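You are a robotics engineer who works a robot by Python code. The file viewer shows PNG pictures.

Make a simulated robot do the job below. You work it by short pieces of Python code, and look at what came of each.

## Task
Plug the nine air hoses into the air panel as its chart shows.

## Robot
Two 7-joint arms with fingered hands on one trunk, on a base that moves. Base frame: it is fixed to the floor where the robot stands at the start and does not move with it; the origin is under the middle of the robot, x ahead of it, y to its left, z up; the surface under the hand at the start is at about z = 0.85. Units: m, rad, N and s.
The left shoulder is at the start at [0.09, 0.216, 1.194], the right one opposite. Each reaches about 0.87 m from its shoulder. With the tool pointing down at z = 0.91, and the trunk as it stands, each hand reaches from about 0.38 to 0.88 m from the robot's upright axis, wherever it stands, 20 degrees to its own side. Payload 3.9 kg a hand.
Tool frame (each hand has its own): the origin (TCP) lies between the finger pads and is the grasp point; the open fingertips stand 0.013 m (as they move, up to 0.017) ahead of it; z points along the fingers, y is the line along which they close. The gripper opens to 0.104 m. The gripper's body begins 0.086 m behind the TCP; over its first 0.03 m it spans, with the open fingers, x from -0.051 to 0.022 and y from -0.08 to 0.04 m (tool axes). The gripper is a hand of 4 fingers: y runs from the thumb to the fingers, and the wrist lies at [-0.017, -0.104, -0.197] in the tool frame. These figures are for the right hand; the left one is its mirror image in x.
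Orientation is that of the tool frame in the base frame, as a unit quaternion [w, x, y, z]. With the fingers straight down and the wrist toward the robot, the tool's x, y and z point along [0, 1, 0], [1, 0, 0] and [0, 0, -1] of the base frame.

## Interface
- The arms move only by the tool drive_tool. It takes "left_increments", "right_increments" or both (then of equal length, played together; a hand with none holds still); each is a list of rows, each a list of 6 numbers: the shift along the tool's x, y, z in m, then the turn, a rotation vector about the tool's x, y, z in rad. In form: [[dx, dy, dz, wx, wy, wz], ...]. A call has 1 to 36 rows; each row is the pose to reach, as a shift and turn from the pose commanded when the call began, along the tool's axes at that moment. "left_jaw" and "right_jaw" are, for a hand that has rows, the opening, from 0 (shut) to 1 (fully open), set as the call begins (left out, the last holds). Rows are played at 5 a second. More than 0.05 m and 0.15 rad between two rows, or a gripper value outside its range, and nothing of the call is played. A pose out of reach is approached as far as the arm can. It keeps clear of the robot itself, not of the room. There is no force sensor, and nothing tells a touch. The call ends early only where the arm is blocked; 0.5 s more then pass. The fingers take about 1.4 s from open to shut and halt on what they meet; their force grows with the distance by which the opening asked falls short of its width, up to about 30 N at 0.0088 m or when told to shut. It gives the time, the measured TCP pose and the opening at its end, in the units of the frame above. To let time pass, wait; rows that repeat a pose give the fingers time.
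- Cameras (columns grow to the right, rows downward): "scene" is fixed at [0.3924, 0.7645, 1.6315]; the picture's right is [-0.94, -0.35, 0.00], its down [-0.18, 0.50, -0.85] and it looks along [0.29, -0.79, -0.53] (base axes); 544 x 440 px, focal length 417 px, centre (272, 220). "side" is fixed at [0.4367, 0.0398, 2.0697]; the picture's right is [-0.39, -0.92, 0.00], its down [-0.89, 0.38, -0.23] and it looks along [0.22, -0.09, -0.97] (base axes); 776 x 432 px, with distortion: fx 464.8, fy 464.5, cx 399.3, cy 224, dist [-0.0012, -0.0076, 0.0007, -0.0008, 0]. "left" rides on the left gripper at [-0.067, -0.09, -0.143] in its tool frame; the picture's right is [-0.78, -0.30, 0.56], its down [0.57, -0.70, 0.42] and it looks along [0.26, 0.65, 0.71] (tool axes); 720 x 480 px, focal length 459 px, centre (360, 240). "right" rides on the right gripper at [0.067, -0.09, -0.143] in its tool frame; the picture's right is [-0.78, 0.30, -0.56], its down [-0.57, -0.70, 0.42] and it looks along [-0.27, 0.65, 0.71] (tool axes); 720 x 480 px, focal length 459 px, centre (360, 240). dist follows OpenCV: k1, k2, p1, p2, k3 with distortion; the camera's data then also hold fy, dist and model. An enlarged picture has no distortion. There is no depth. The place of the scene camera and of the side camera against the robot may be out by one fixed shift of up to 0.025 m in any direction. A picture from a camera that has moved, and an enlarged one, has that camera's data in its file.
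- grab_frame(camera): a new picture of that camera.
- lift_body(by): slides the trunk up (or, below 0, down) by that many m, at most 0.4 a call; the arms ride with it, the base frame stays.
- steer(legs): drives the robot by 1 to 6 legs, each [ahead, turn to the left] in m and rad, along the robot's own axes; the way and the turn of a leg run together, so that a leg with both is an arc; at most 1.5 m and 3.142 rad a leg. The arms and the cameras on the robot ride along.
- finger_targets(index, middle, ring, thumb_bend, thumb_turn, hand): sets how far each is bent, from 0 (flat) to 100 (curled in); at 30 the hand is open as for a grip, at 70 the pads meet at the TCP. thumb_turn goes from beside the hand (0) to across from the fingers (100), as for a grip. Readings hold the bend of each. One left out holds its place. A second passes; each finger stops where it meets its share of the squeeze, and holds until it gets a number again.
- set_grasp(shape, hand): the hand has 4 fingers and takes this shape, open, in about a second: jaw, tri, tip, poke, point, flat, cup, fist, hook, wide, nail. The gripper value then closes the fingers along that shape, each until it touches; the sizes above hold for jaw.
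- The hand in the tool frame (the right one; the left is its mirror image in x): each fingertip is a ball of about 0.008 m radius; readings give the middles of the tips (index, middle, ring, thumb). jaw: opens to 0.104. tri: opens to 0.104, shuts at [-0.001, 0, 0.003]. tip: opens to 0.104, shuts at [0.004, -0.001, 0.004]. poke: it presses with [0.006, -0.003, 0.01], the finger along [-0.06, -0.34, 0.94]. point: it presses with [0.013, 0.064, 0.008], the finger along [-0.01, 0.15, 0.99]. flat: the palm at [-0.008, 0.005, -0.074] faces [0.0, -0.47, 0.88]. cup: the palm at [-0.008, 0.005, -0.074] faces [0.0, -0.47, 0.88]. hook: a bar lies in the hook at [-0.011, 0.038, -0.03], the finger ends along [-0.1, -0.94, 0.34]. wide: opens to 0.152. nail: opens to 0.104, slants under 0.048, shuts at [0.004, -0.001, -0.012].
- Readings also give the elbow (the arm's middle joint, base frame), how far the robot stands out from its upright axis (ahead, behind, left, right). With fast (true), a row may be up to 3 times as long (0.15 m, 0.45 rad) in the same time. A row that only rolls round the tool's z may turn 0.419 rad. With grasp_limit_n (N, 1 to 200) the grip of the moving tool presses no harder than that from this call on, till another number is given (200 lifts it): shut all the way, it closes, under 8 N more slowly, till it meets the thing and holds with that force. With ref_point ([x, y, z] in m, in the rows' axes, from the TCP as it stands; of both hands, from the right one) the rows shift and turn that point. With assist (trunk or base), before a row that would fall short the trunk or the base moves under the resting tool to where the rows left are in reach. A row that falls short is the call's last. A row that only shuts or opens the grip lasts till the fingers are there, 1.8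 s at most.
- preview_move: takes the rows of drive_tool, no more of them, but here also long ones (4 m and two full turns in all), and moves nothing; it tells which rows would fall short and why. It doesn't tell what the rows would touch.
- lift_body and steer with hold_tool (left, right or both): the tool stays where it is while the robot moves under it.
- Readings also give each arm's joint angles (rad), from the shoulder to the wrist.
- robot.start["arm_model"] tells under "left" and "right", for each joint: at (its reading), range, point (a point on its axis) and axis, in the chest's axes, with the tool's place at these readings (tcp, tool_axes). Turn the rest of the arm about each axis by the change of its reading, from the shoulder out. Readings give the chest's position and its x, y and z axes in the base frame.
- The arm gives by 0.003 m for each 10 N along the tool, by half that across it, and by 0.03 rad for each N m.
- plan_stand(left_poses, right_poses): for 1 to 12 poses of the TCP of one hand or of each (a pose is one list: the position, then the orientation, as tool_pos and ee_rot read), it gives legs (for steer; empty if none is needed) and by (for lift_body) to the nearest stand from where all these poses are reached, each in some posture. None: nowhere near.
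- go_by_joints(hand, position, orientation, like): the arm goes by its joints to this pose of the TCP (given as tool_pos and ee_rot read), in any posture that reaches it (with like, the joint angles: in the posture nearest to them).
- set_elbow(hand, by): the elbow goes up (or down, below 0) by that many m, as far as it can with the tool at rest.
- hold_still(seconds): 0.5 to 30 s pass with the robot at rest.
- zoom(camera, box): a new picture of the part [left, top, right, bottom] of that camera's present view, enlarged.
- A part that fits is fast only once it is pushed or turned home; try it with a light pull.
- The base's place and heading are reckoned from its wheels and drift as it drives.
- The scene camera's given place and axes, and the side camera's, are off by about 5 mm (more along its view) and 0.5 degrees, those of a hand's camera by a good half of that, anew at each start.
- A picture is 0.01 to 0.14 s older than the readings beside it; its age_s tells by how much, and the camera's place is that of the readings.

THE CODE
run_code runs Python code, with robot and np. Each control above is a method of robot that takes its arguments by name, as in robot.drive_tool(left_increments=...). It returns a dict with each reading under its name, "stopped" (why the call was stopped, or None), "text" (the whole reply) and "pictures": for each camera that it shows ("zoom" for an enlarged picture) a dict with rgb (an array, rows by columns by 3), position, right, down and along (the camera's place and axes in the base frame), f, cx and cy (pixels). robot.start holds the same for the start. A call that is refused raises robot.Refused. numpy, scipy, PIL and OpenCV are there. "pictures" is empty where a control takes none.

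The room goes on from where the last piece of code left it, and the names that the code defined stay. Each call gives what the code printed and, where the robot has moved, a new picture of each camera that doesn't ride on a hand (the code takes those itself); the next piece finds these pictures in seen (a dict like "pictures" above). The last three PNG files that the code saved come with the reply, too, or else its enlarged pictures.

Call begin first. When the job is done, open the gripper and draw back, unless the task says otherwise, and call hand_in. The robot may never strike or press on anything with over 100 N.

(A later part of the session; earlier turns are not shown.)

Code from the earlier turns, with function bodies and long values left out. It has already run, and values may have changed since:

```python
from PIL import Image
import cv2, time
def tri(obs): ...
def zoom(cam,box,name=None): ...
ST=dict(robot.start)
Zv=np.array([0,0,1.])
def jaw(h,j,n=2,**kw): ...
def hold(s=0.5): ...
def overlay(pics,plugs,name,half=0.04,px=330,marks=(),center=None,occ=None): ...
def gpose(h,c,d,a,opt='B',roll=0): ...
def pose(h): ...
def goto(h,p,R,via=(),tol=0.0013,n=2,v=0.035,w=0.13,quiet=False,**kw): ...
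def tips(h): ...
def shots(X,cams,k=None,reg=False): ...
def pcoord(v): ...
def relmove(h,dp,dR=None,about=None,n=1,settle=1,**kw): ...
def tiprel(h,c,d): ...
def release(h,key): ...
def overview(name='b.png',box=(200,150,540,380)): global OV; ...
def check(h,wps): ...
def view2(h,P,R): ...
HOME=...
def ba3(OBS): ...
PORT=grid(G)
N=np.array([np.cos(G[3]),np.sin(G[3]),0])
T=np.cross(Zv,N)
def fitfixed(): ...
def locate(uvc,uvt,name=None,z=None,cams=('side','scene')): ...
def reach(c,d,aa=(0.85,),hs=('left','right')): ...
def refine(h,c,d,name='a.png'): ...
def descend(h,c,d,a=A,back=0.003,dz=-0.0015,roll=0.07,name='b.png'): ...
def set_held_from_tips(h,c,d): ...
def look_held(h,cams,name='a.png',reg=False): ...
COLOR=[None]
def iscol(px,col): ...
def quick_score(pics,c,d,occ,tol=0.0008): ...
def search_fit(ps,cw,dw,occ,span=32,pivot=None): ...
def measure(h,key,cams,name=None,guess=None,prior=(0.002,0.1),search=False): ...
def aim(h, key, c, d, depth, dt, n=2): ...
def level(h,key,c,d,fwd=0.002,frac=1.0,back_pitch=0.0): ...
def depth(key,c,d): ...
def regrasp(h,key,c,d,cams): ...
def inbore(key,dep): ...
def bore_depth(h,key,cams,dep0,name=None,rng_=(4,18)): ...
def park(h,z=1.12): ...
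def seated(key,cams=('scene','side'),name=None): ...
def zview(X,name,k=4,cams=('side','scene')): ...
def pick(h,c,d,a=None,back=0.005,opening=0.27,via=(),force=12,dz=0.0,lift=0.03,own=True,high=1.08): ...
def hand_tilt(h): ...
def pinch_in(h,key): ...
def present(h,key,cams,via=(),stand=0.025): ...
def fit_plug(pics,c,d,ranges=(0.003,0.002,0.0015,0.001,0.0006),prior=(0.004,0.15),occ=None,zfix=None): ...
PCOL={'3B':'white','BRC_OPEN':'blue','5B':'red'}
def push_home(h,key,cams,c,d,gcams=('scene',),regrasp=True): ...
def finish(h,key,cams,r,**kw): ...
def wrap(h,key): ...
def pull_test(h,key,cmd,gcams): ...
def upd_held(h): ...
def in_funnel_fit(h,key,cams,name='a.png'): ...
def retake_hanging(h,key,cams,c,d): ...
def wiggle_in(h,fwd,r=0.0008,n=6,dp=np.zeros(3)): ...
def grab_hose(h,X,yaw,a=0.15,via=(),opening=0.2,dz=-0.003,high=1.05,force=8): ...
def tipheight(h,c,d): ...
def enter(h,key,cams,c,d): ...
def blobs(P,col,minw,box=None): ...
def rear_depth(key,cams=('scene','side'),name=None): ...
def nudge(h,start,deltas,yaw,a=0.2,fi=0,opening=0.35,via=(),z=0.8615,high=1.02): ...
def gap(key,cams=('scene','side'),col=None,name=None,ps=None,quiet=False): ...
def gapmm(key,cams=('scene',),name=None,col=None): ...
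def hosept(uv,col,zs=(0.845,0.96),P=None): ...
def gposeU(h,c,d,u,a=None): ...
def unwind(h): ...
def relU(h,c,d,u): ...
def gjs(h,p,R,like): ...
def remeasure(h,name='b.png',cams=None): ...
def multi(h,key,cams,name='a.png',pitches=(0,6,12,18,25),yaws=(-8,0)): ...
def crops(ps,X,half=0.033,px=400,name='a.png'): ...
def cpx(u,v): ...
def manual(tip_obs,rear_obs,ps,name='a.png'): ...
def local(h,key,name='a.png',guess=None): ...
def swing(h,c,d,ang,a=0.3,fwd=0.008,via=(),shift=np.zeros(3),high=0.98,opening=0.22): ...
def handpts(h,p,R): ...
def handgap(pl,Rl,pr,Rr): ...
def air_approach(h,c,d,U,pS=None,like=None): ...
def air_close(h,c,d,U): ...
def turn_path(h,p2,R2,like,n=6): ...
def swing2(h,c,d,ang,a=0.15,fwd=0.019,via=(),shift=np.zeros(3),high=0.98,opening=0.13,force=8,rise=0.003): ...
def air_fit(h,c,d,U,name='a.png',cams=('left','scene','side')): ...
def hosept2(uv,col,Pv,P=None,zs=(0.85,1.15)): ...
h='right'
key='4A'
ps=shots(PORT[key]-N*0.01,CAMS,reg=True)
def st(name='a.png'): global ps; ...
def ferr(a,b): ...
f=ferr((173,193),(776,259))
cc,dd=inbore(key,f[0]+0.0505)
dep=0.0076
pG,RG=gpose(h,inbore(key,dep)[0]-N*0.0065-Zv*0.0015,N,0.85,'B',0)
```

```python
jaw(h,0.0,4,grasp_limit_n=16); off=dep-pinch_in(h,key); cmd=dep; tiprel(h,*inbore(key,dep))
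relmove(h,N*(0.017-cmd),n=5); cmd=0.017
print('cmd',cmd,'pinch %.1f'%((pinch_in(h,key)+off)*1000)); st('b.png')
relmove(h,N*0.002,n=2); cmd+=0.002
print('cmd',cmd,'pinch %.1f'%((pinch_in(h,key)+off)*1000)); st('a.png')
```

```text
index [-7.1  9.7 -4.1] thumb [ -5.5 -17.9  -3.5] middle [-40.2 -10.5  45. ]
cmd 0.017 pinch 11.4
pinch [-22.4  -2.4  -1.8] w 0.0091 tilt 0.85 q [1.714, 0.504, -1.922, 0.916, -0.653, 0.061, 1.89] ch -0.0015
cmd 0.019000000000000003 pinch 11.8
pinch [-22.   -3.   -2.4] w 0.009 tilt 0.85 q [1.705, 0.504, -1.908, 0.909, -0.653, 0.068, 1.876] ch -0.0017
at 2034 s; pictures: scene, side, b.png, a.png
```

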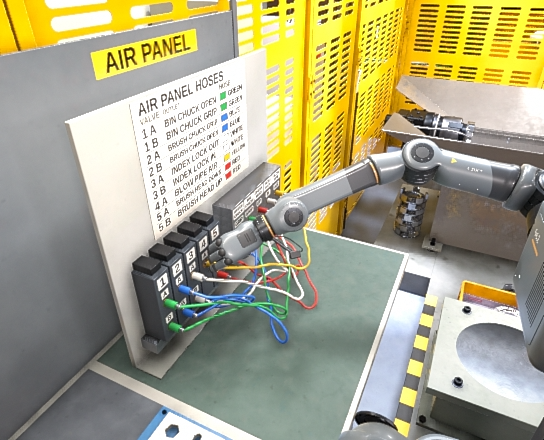

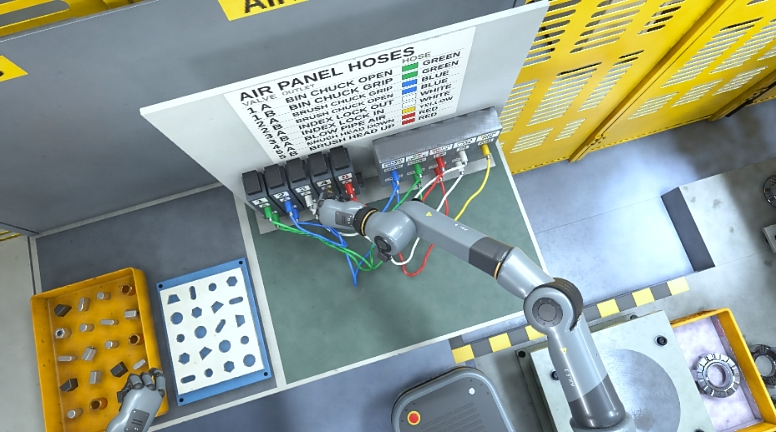

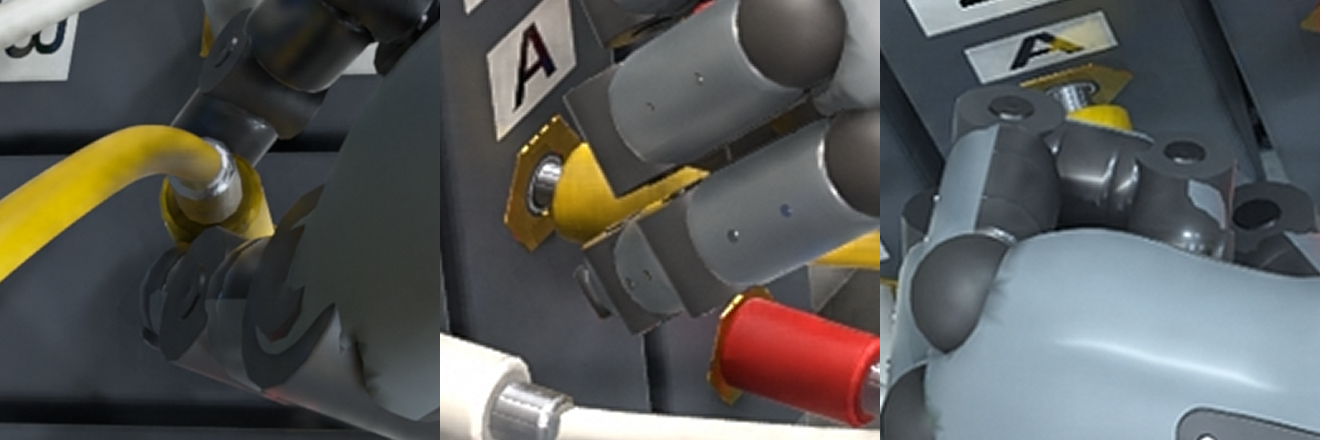

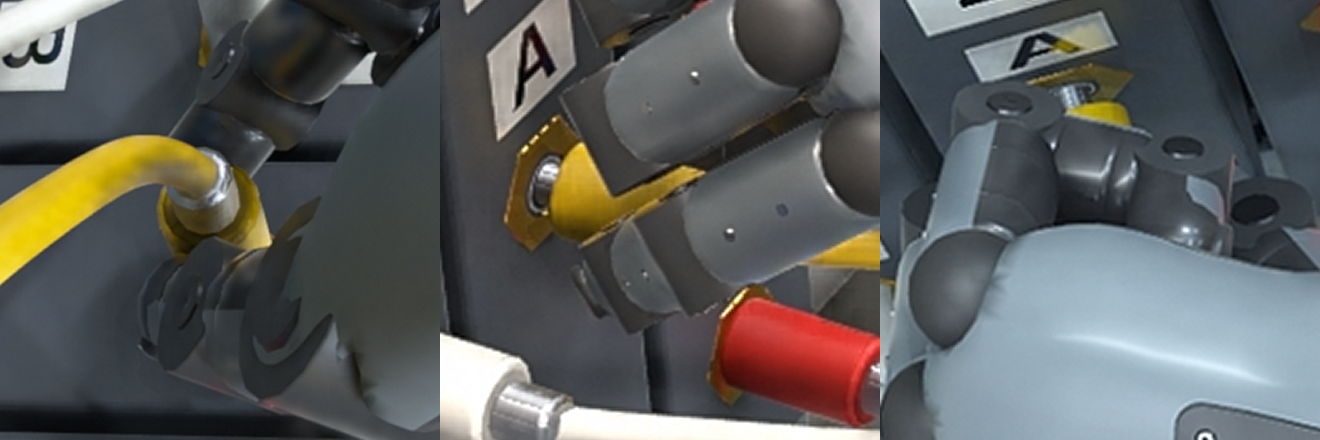

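```python
relmove(h,T*0.002+Zv*0.0013,n=2); print('pinch %.1f'%((pinch_in(h,key)+off)*1000)); st('b.png')
relmove(h,N*0.002,n=2); cmd+=0.002
print('cmd',cmd,'pinch %.1f'%((pinch_in(h,key)+off)*1000)); st('a.png')
```

```text
pinch 12.4
pinch [-21.4  -2.   -1.5] w 0.0085 tilt 0.85 q [1.709, 0.496, -1.913, 0.901, -0.649, 0.072, 1.881] ch -0.0015
cmd 0.021000000000000005 pinch 16.2
pinch [-17.6  -1.5  -1.9] w 0.0085 tilt 0.85 q [1.695, 0.487, -1.894, 0.874, -0.649, 0.082, 1.862] ch -0.0025
at 2036 s; pictures: scene, side, b.png, a.png
```

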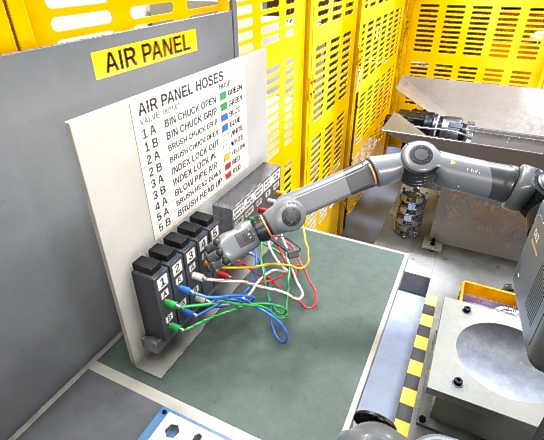

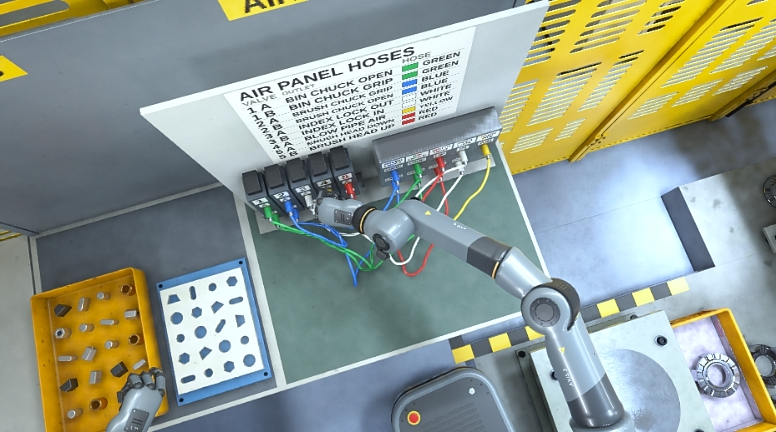

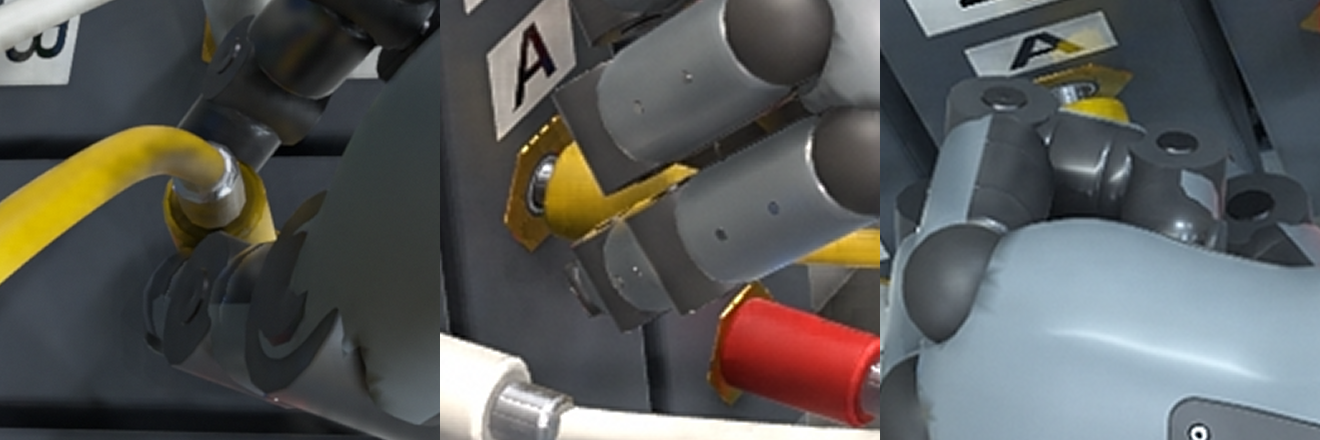

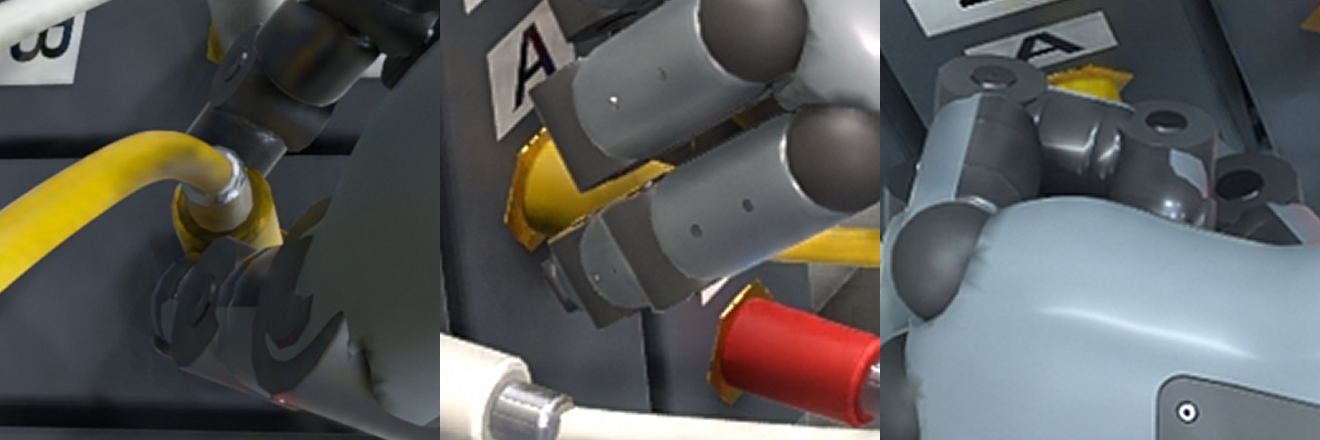

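```python
relmove(h,N*0.001,n=2); cmd+=0.001; print('cmd',cmd,'pinch %.1f'%((pinch_in(h,key)+off)*1000)); st('b.png')
relmove(h,N*(0.0115-cmd),n=4); cmd=0.0115; print('pull: cmd',cmd,'pinch %.1f'%((pinch_in(h,key)+off)*1000)); st('a.png')
```

```text
cmd 0.022000000000000006 pinch 17.4
pinch [-16.4  -1.6  -1.5] w 0.0082 tilt 0.85 q [1.689, 0.483, -1.887, 0.866, -0.649, 0.087, 1.855] ch -0.003
pull: cmd 0.0115 pinch 15.7
pinch [-18.1  -1.3  -0.8] w 0.0075 tilt 0.85 q [1.723, 0.504, -1.934, 0.923, -0.648, 0.045, 1.895] ch 0.0018
at 2038 s; pictures: scene, side, b.png, a.png
```

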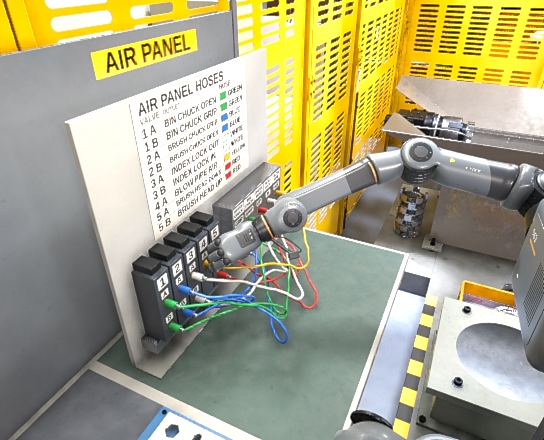

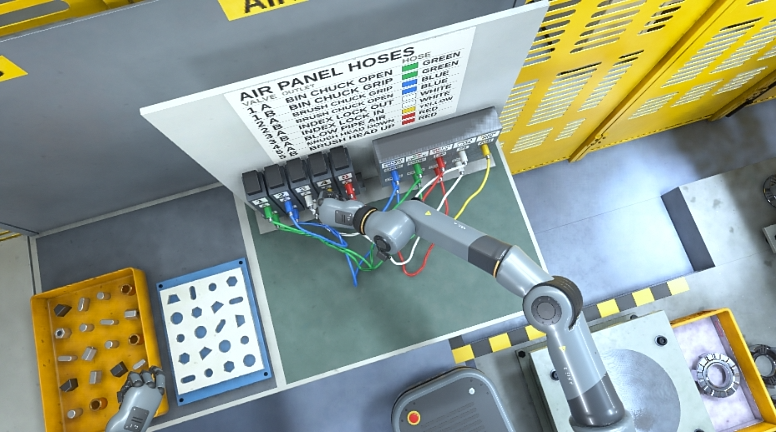

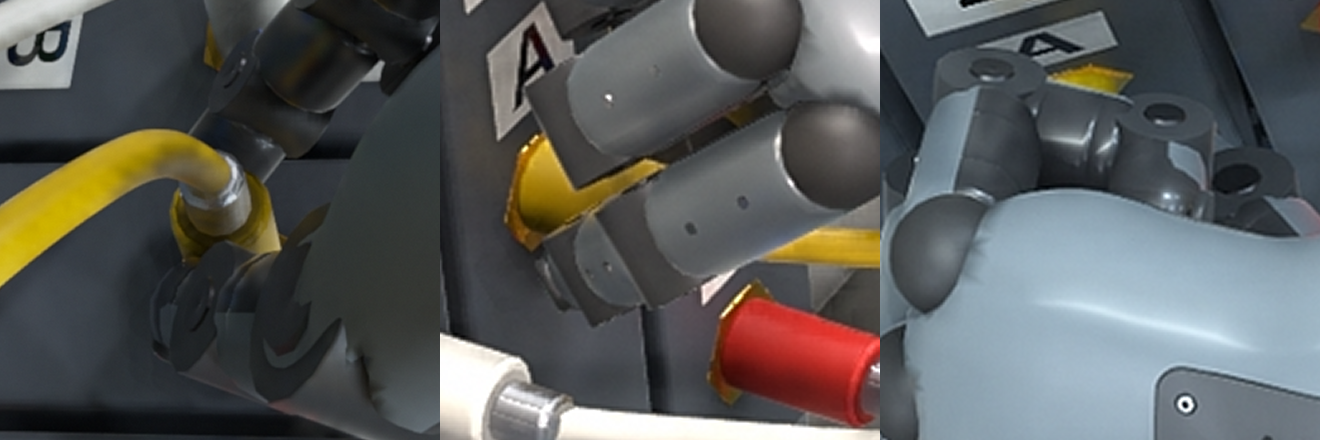

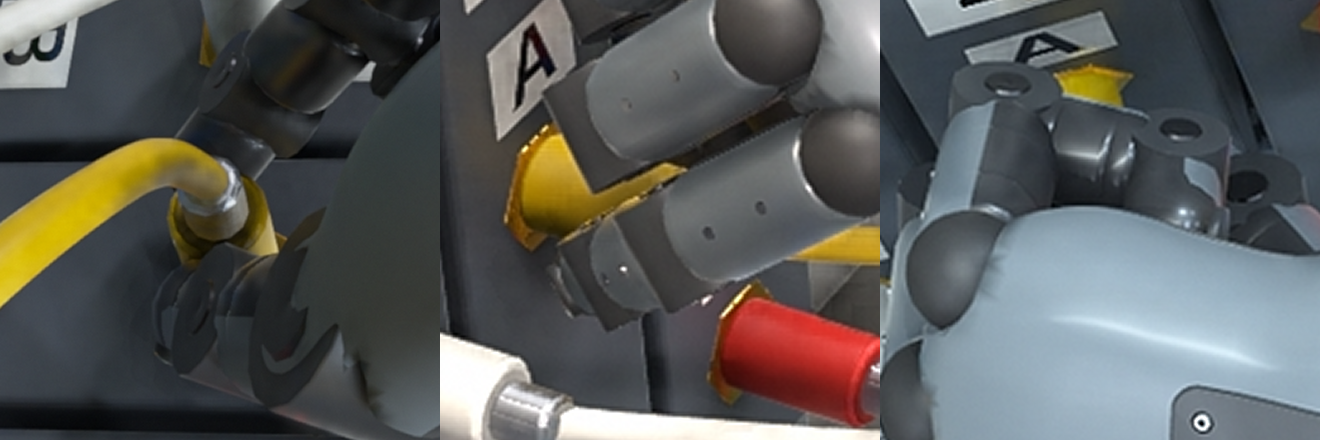

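```python
relmove(h,N*0.0085,n=3); relmove(h,-N*0.004,n=1)
PCOL[key]='yellow'; release(h,key)
relmove(h,-N*0.02+Zv*0.04,n=3)
zview(np.array([0.72,-0.08,1.0]),'a.png',k=2.5); print(pose(h)[0],ST[h+'_joint angles'])
```

```text
[0.7122 0.0837 1.1247] [2.255, 0.628, -2.316, 1.41, -0.452, -0.077, 2.135]
at 2044 s; pictures: scene, side, a.png
```

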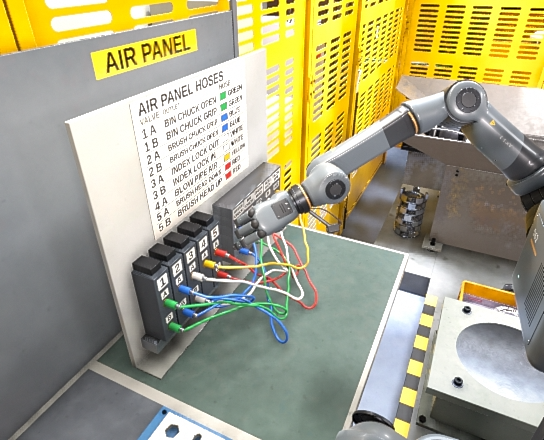

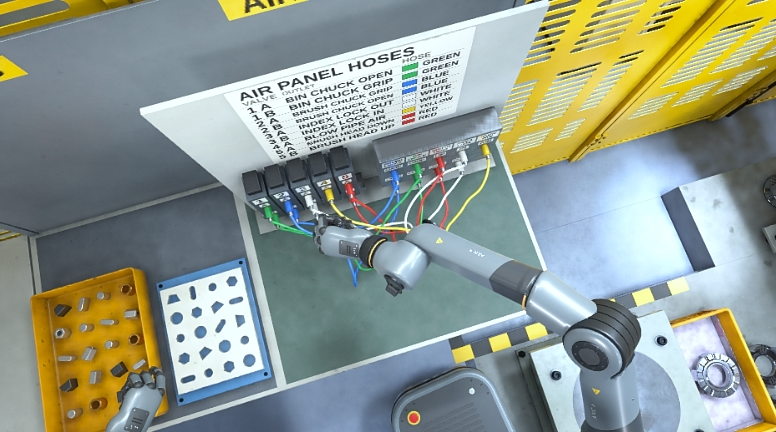

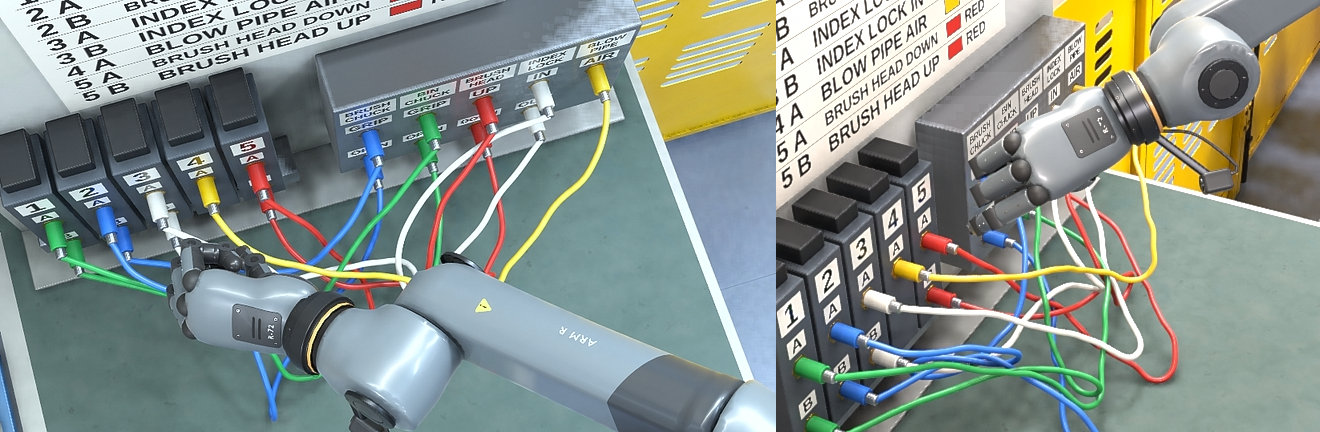

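```python
p,R=pose(h)
W=[(np.array([0.62,0.0,1.16]),R),(np.array([0.56,-0.25,1.17]),R),HOME['right']]
if check(h,W): goto(h,*W[-1],via=W[:-1],n=0,v=0.035)
else:
    if check(h,W[:2]): goto(h,*W[1],via=W[:1],n=0,v=0.035)
print(pose('right')[0],pose('left')[0],ST['right_joint angles'])
hold(3)
keys=['1A','1B','2A','2B','3A','3B','4A','5A','5B','BRC_GRIP','BRC_OPEN','BIN_GRIP','BIN_OPEN','UP','DOWN','IN','OUT','AIR']
tiles=[]
for k in keys:
    ps_=shots(PORT[k]-N*0.012,['scene','side'],reg=True)
    o=gap(k,col=PCOL[k],ps=ps_,quiet=True); print(k,PCOL[k],[round(float(np.median(x)),1) if len(x) else None for x in o])
    overlay(ps_,[],'t.png',px=150,center=PORT[k]-N*0.012,half=0.026); im=np.array(Image.open('t.png').convert('RGB')); cv2.putText(im,k,(2,14),cv2.FONT_HERSHEY_SIMPLEX,0.5,(255,0,255),2); tiles.append(im)
tiles+= [np.zeros_like(tiles[0])]*2
Image.fromarray(np.vstack([np.hstack(tiles[i*4:i*4+4]) for i in range(5)])).save('b.png')
overview('a.png',box=(230,120,530,310))
```

```text
right at [ 0.5494 -0.4482  1.15  ] err 1.9mm 0.001rad q [2.194, 2.147, -2.124, 1.744, -0.93, 0.787, 1.503]
[ 0.5494 -0.4482  1.15  ] [0.5606 0.581  1.0811] [2.194, 2.147, -2.124, 1.744, -0.93, 0.787, 1.503]
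1A green [-0.6, -0.6]
1B green [-0.4, -1.0]
2A blue [0.0, -0.4]
2B blue [0.2, -0.4]
3A white [0.6, 0.4]
3B white [1.4, 0.8]
4A yellow [3.2, 2.8]
5A red [-1.0, -0.6]
5B red [-0.6, -3.0]
BRC_GRIP blue [0.2, -0.8]
BRC_OPEN blue [0.2, -3.0]
BIN_GRIP green [0.2, -0.6]
BIN_OPEN green [0.2, -1.4]
UP red [-0.6, -0.6]
DOWN red [10.8, -0.6]
IN white [0.4, 0.4]
OUT white [0.4, 0.6]
AIR yellow [5.6, 5.2]
at 2052 s; pictures: scene, side, t.png, b.png, a.png
```

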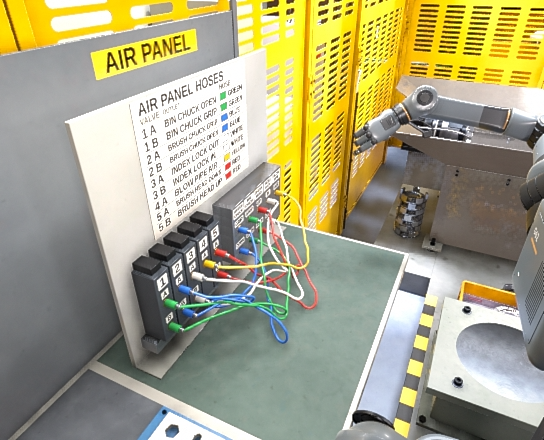

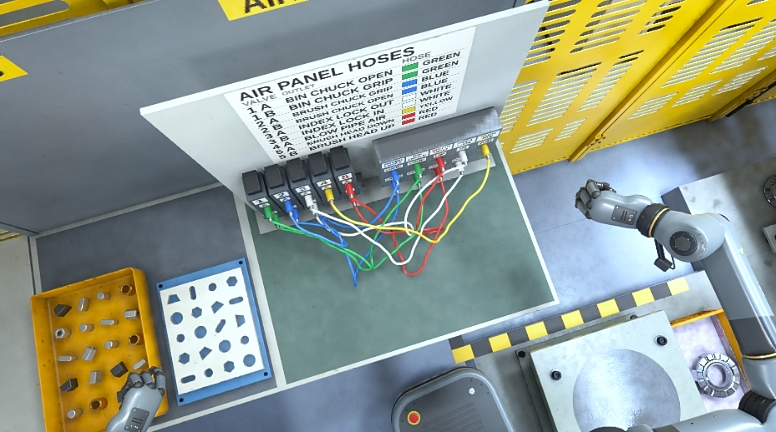

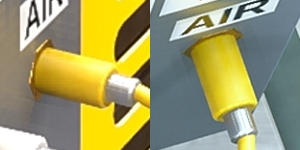

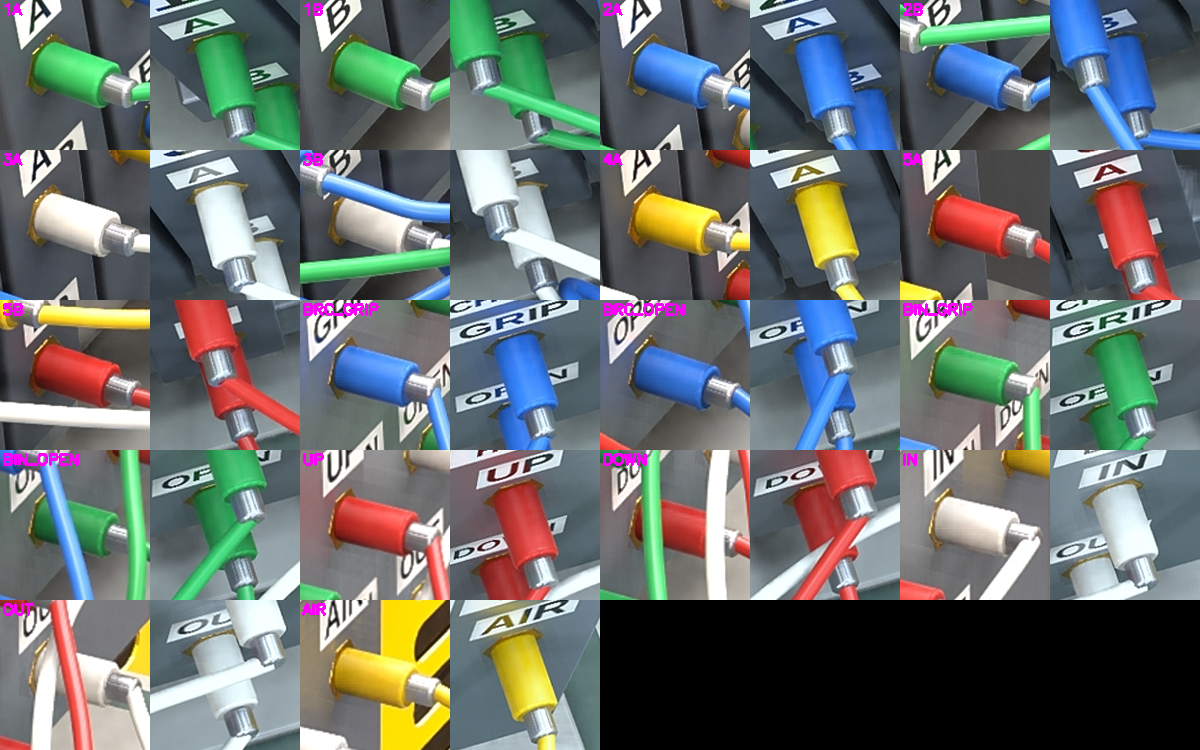

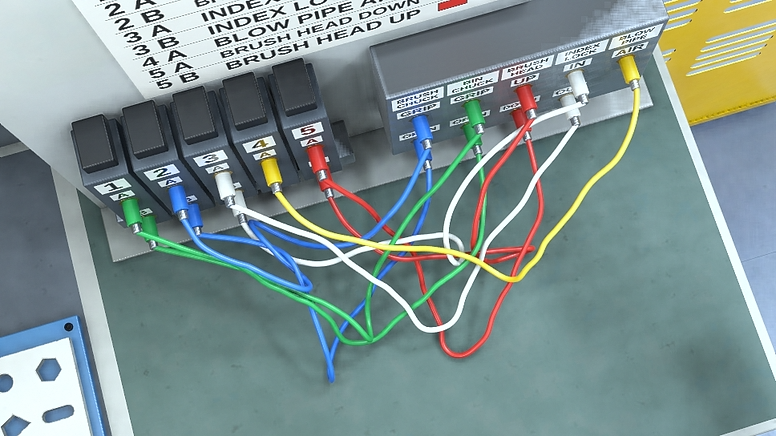

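```python
for k in ('4A','AIR','DOWN','5A','3B','3A'):
    COLOR[0]=PCOL[k]; ps_=shots(PORT[k]-N*0.012,['scene','side'],reg=True); cc,dd=inbore(k,0.013)
    c_,d_,q_=fit_plug(ps_,cc,dd,prior=(0.003,0.05)); print(k,'depth %.1f'%(depth(k,c_,d_)*1000),np.round(np.degrees(pcoord(d_)[1:]),1),q_)
for hh in ('left','right'): jaw(hh,1.0,4)
z1=zoom('scene',(150,190,330,350)); z2=zoom('side',(255,190,445,295)); z3=zoom('side',(220,50,450,170))
Image.fromarray(np.hstack([np.asarray(z1['rgb']).astype('uint8')[:432],np.asarray(z2['rgb']).astype('uint8')[:432]])).save('a.png')
Image.fromarray(np.asarray(z3['rgb']).astype('uint8')).save('b.png')
print(ST['left_gripper_width'],ST['right_gripper_width'])
```

```text
4A depth 13.6 [0.8 0.6] [(35, 0.1), (32, 0.1)]
AIR depth 13.8 [1.2 2.6] [(21, 0.0), (37, 0.0)]
DOWN depth 13.2 [-0.1  1.6] [(24, 0.1), (19, 0.1)]
5A depth 13.7 [1.1 2.3] [(41, 0.1), (47, 0.1)]
3B depth 13.9 [2.9 1.8] [(29, 0.0), (28, 0.1)]
3A depth 14.1 [0.5 1.8] [(43, 0.0), (42, 0.0)]
0.1022 0.0914
at 2060 s; pictures: scene, side, a.png, b.png
```

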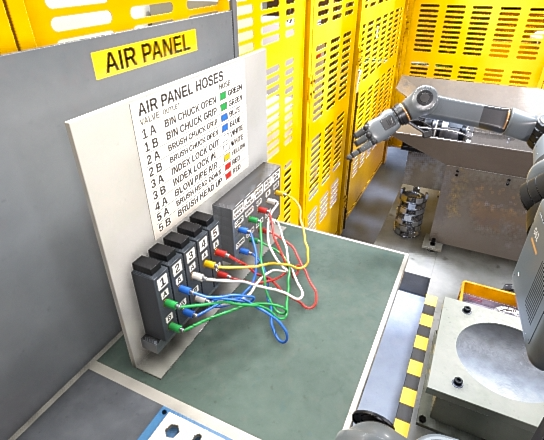

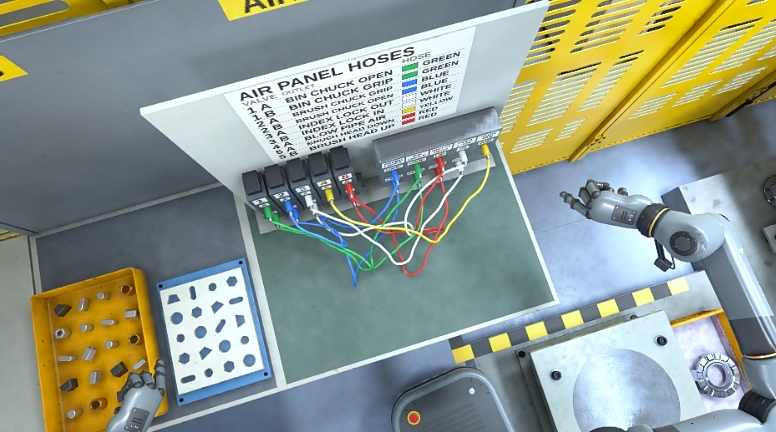

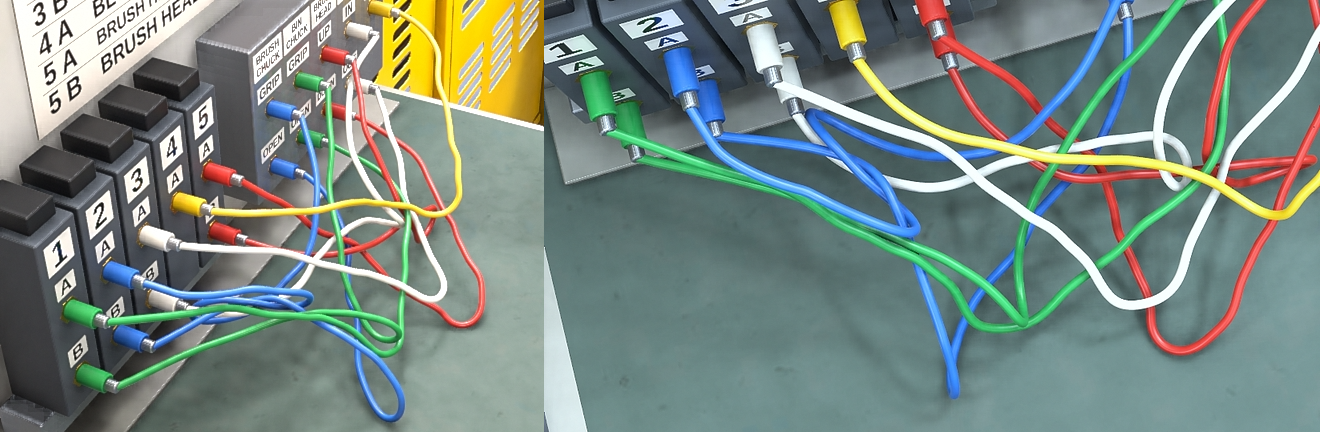

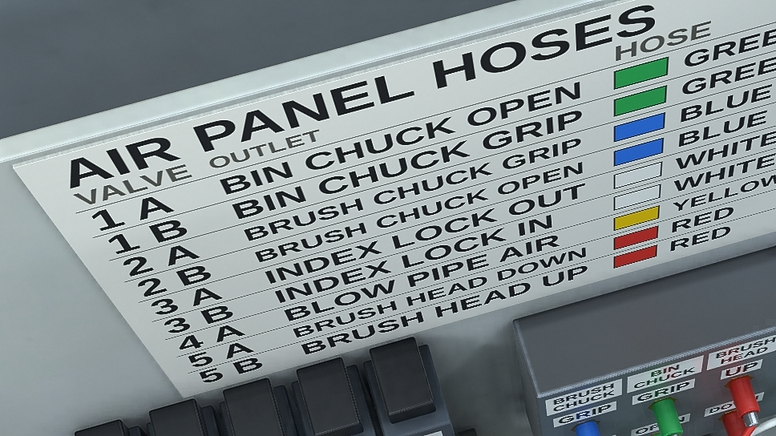

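```python
z1=zoom('scene',(215,275,305,348)); z2=zoom('side',(290,215,420,288))
Image.fromarray(np.hstack([np.asarray(z1['rgb']).astype('uint8')[:432],np.asarray(z2['rgb']).astype('uint8')[:432]])).save('a.png')
z3=zoom('scene',(165,275,255,348)); z4=zoom('side',(255,195,385,268))
Image.fromarray(np.hstack([np.asarray(z3['rgb']).astype('uint8')[:432],np.asarray(z4['rgb']).astype('uint8')[:432]])).save('b.png')
```

```text
at 2064 s; pictures: a.png, b.png
```

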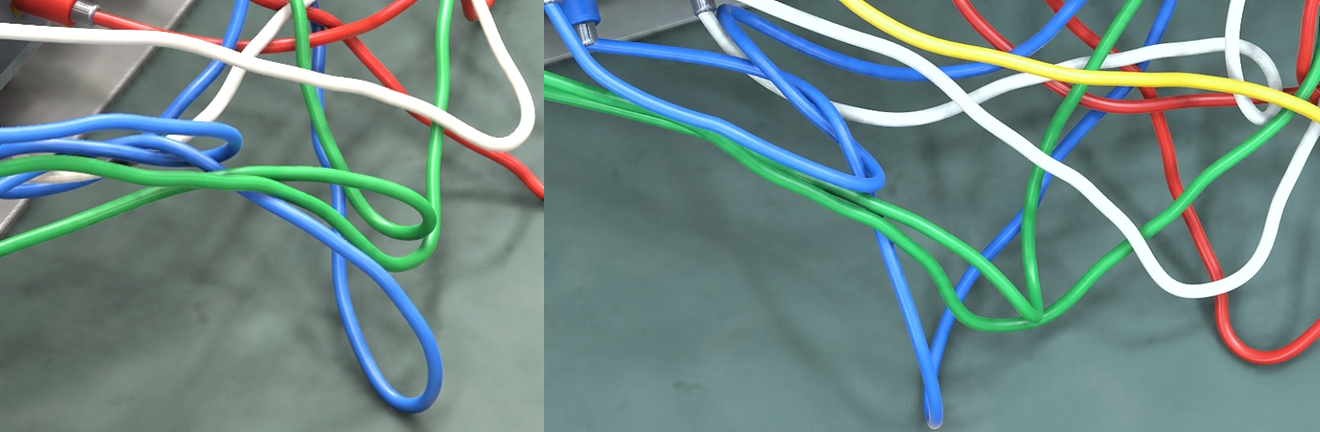

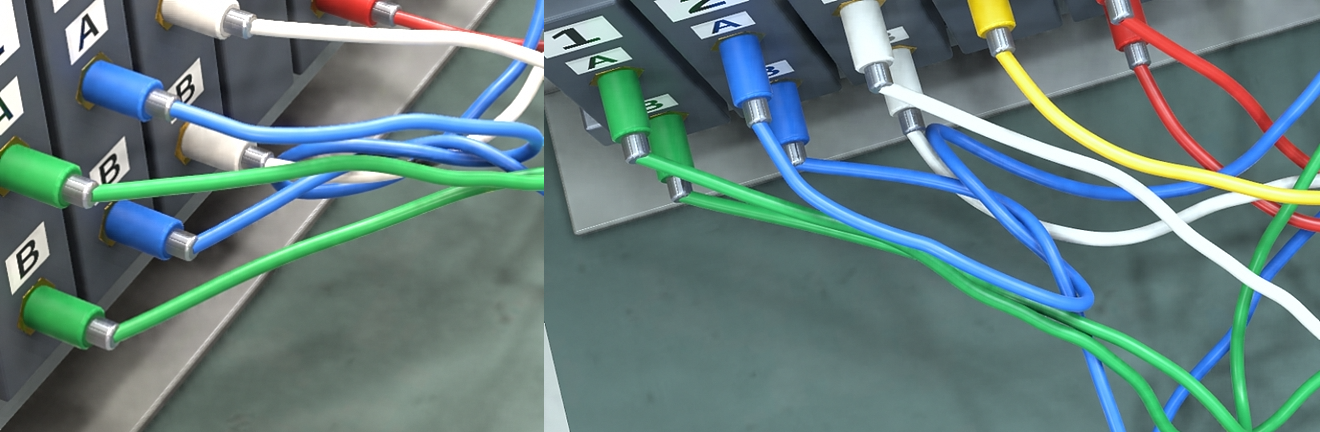

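Request:
hand_in()

```text
Handed in.
```

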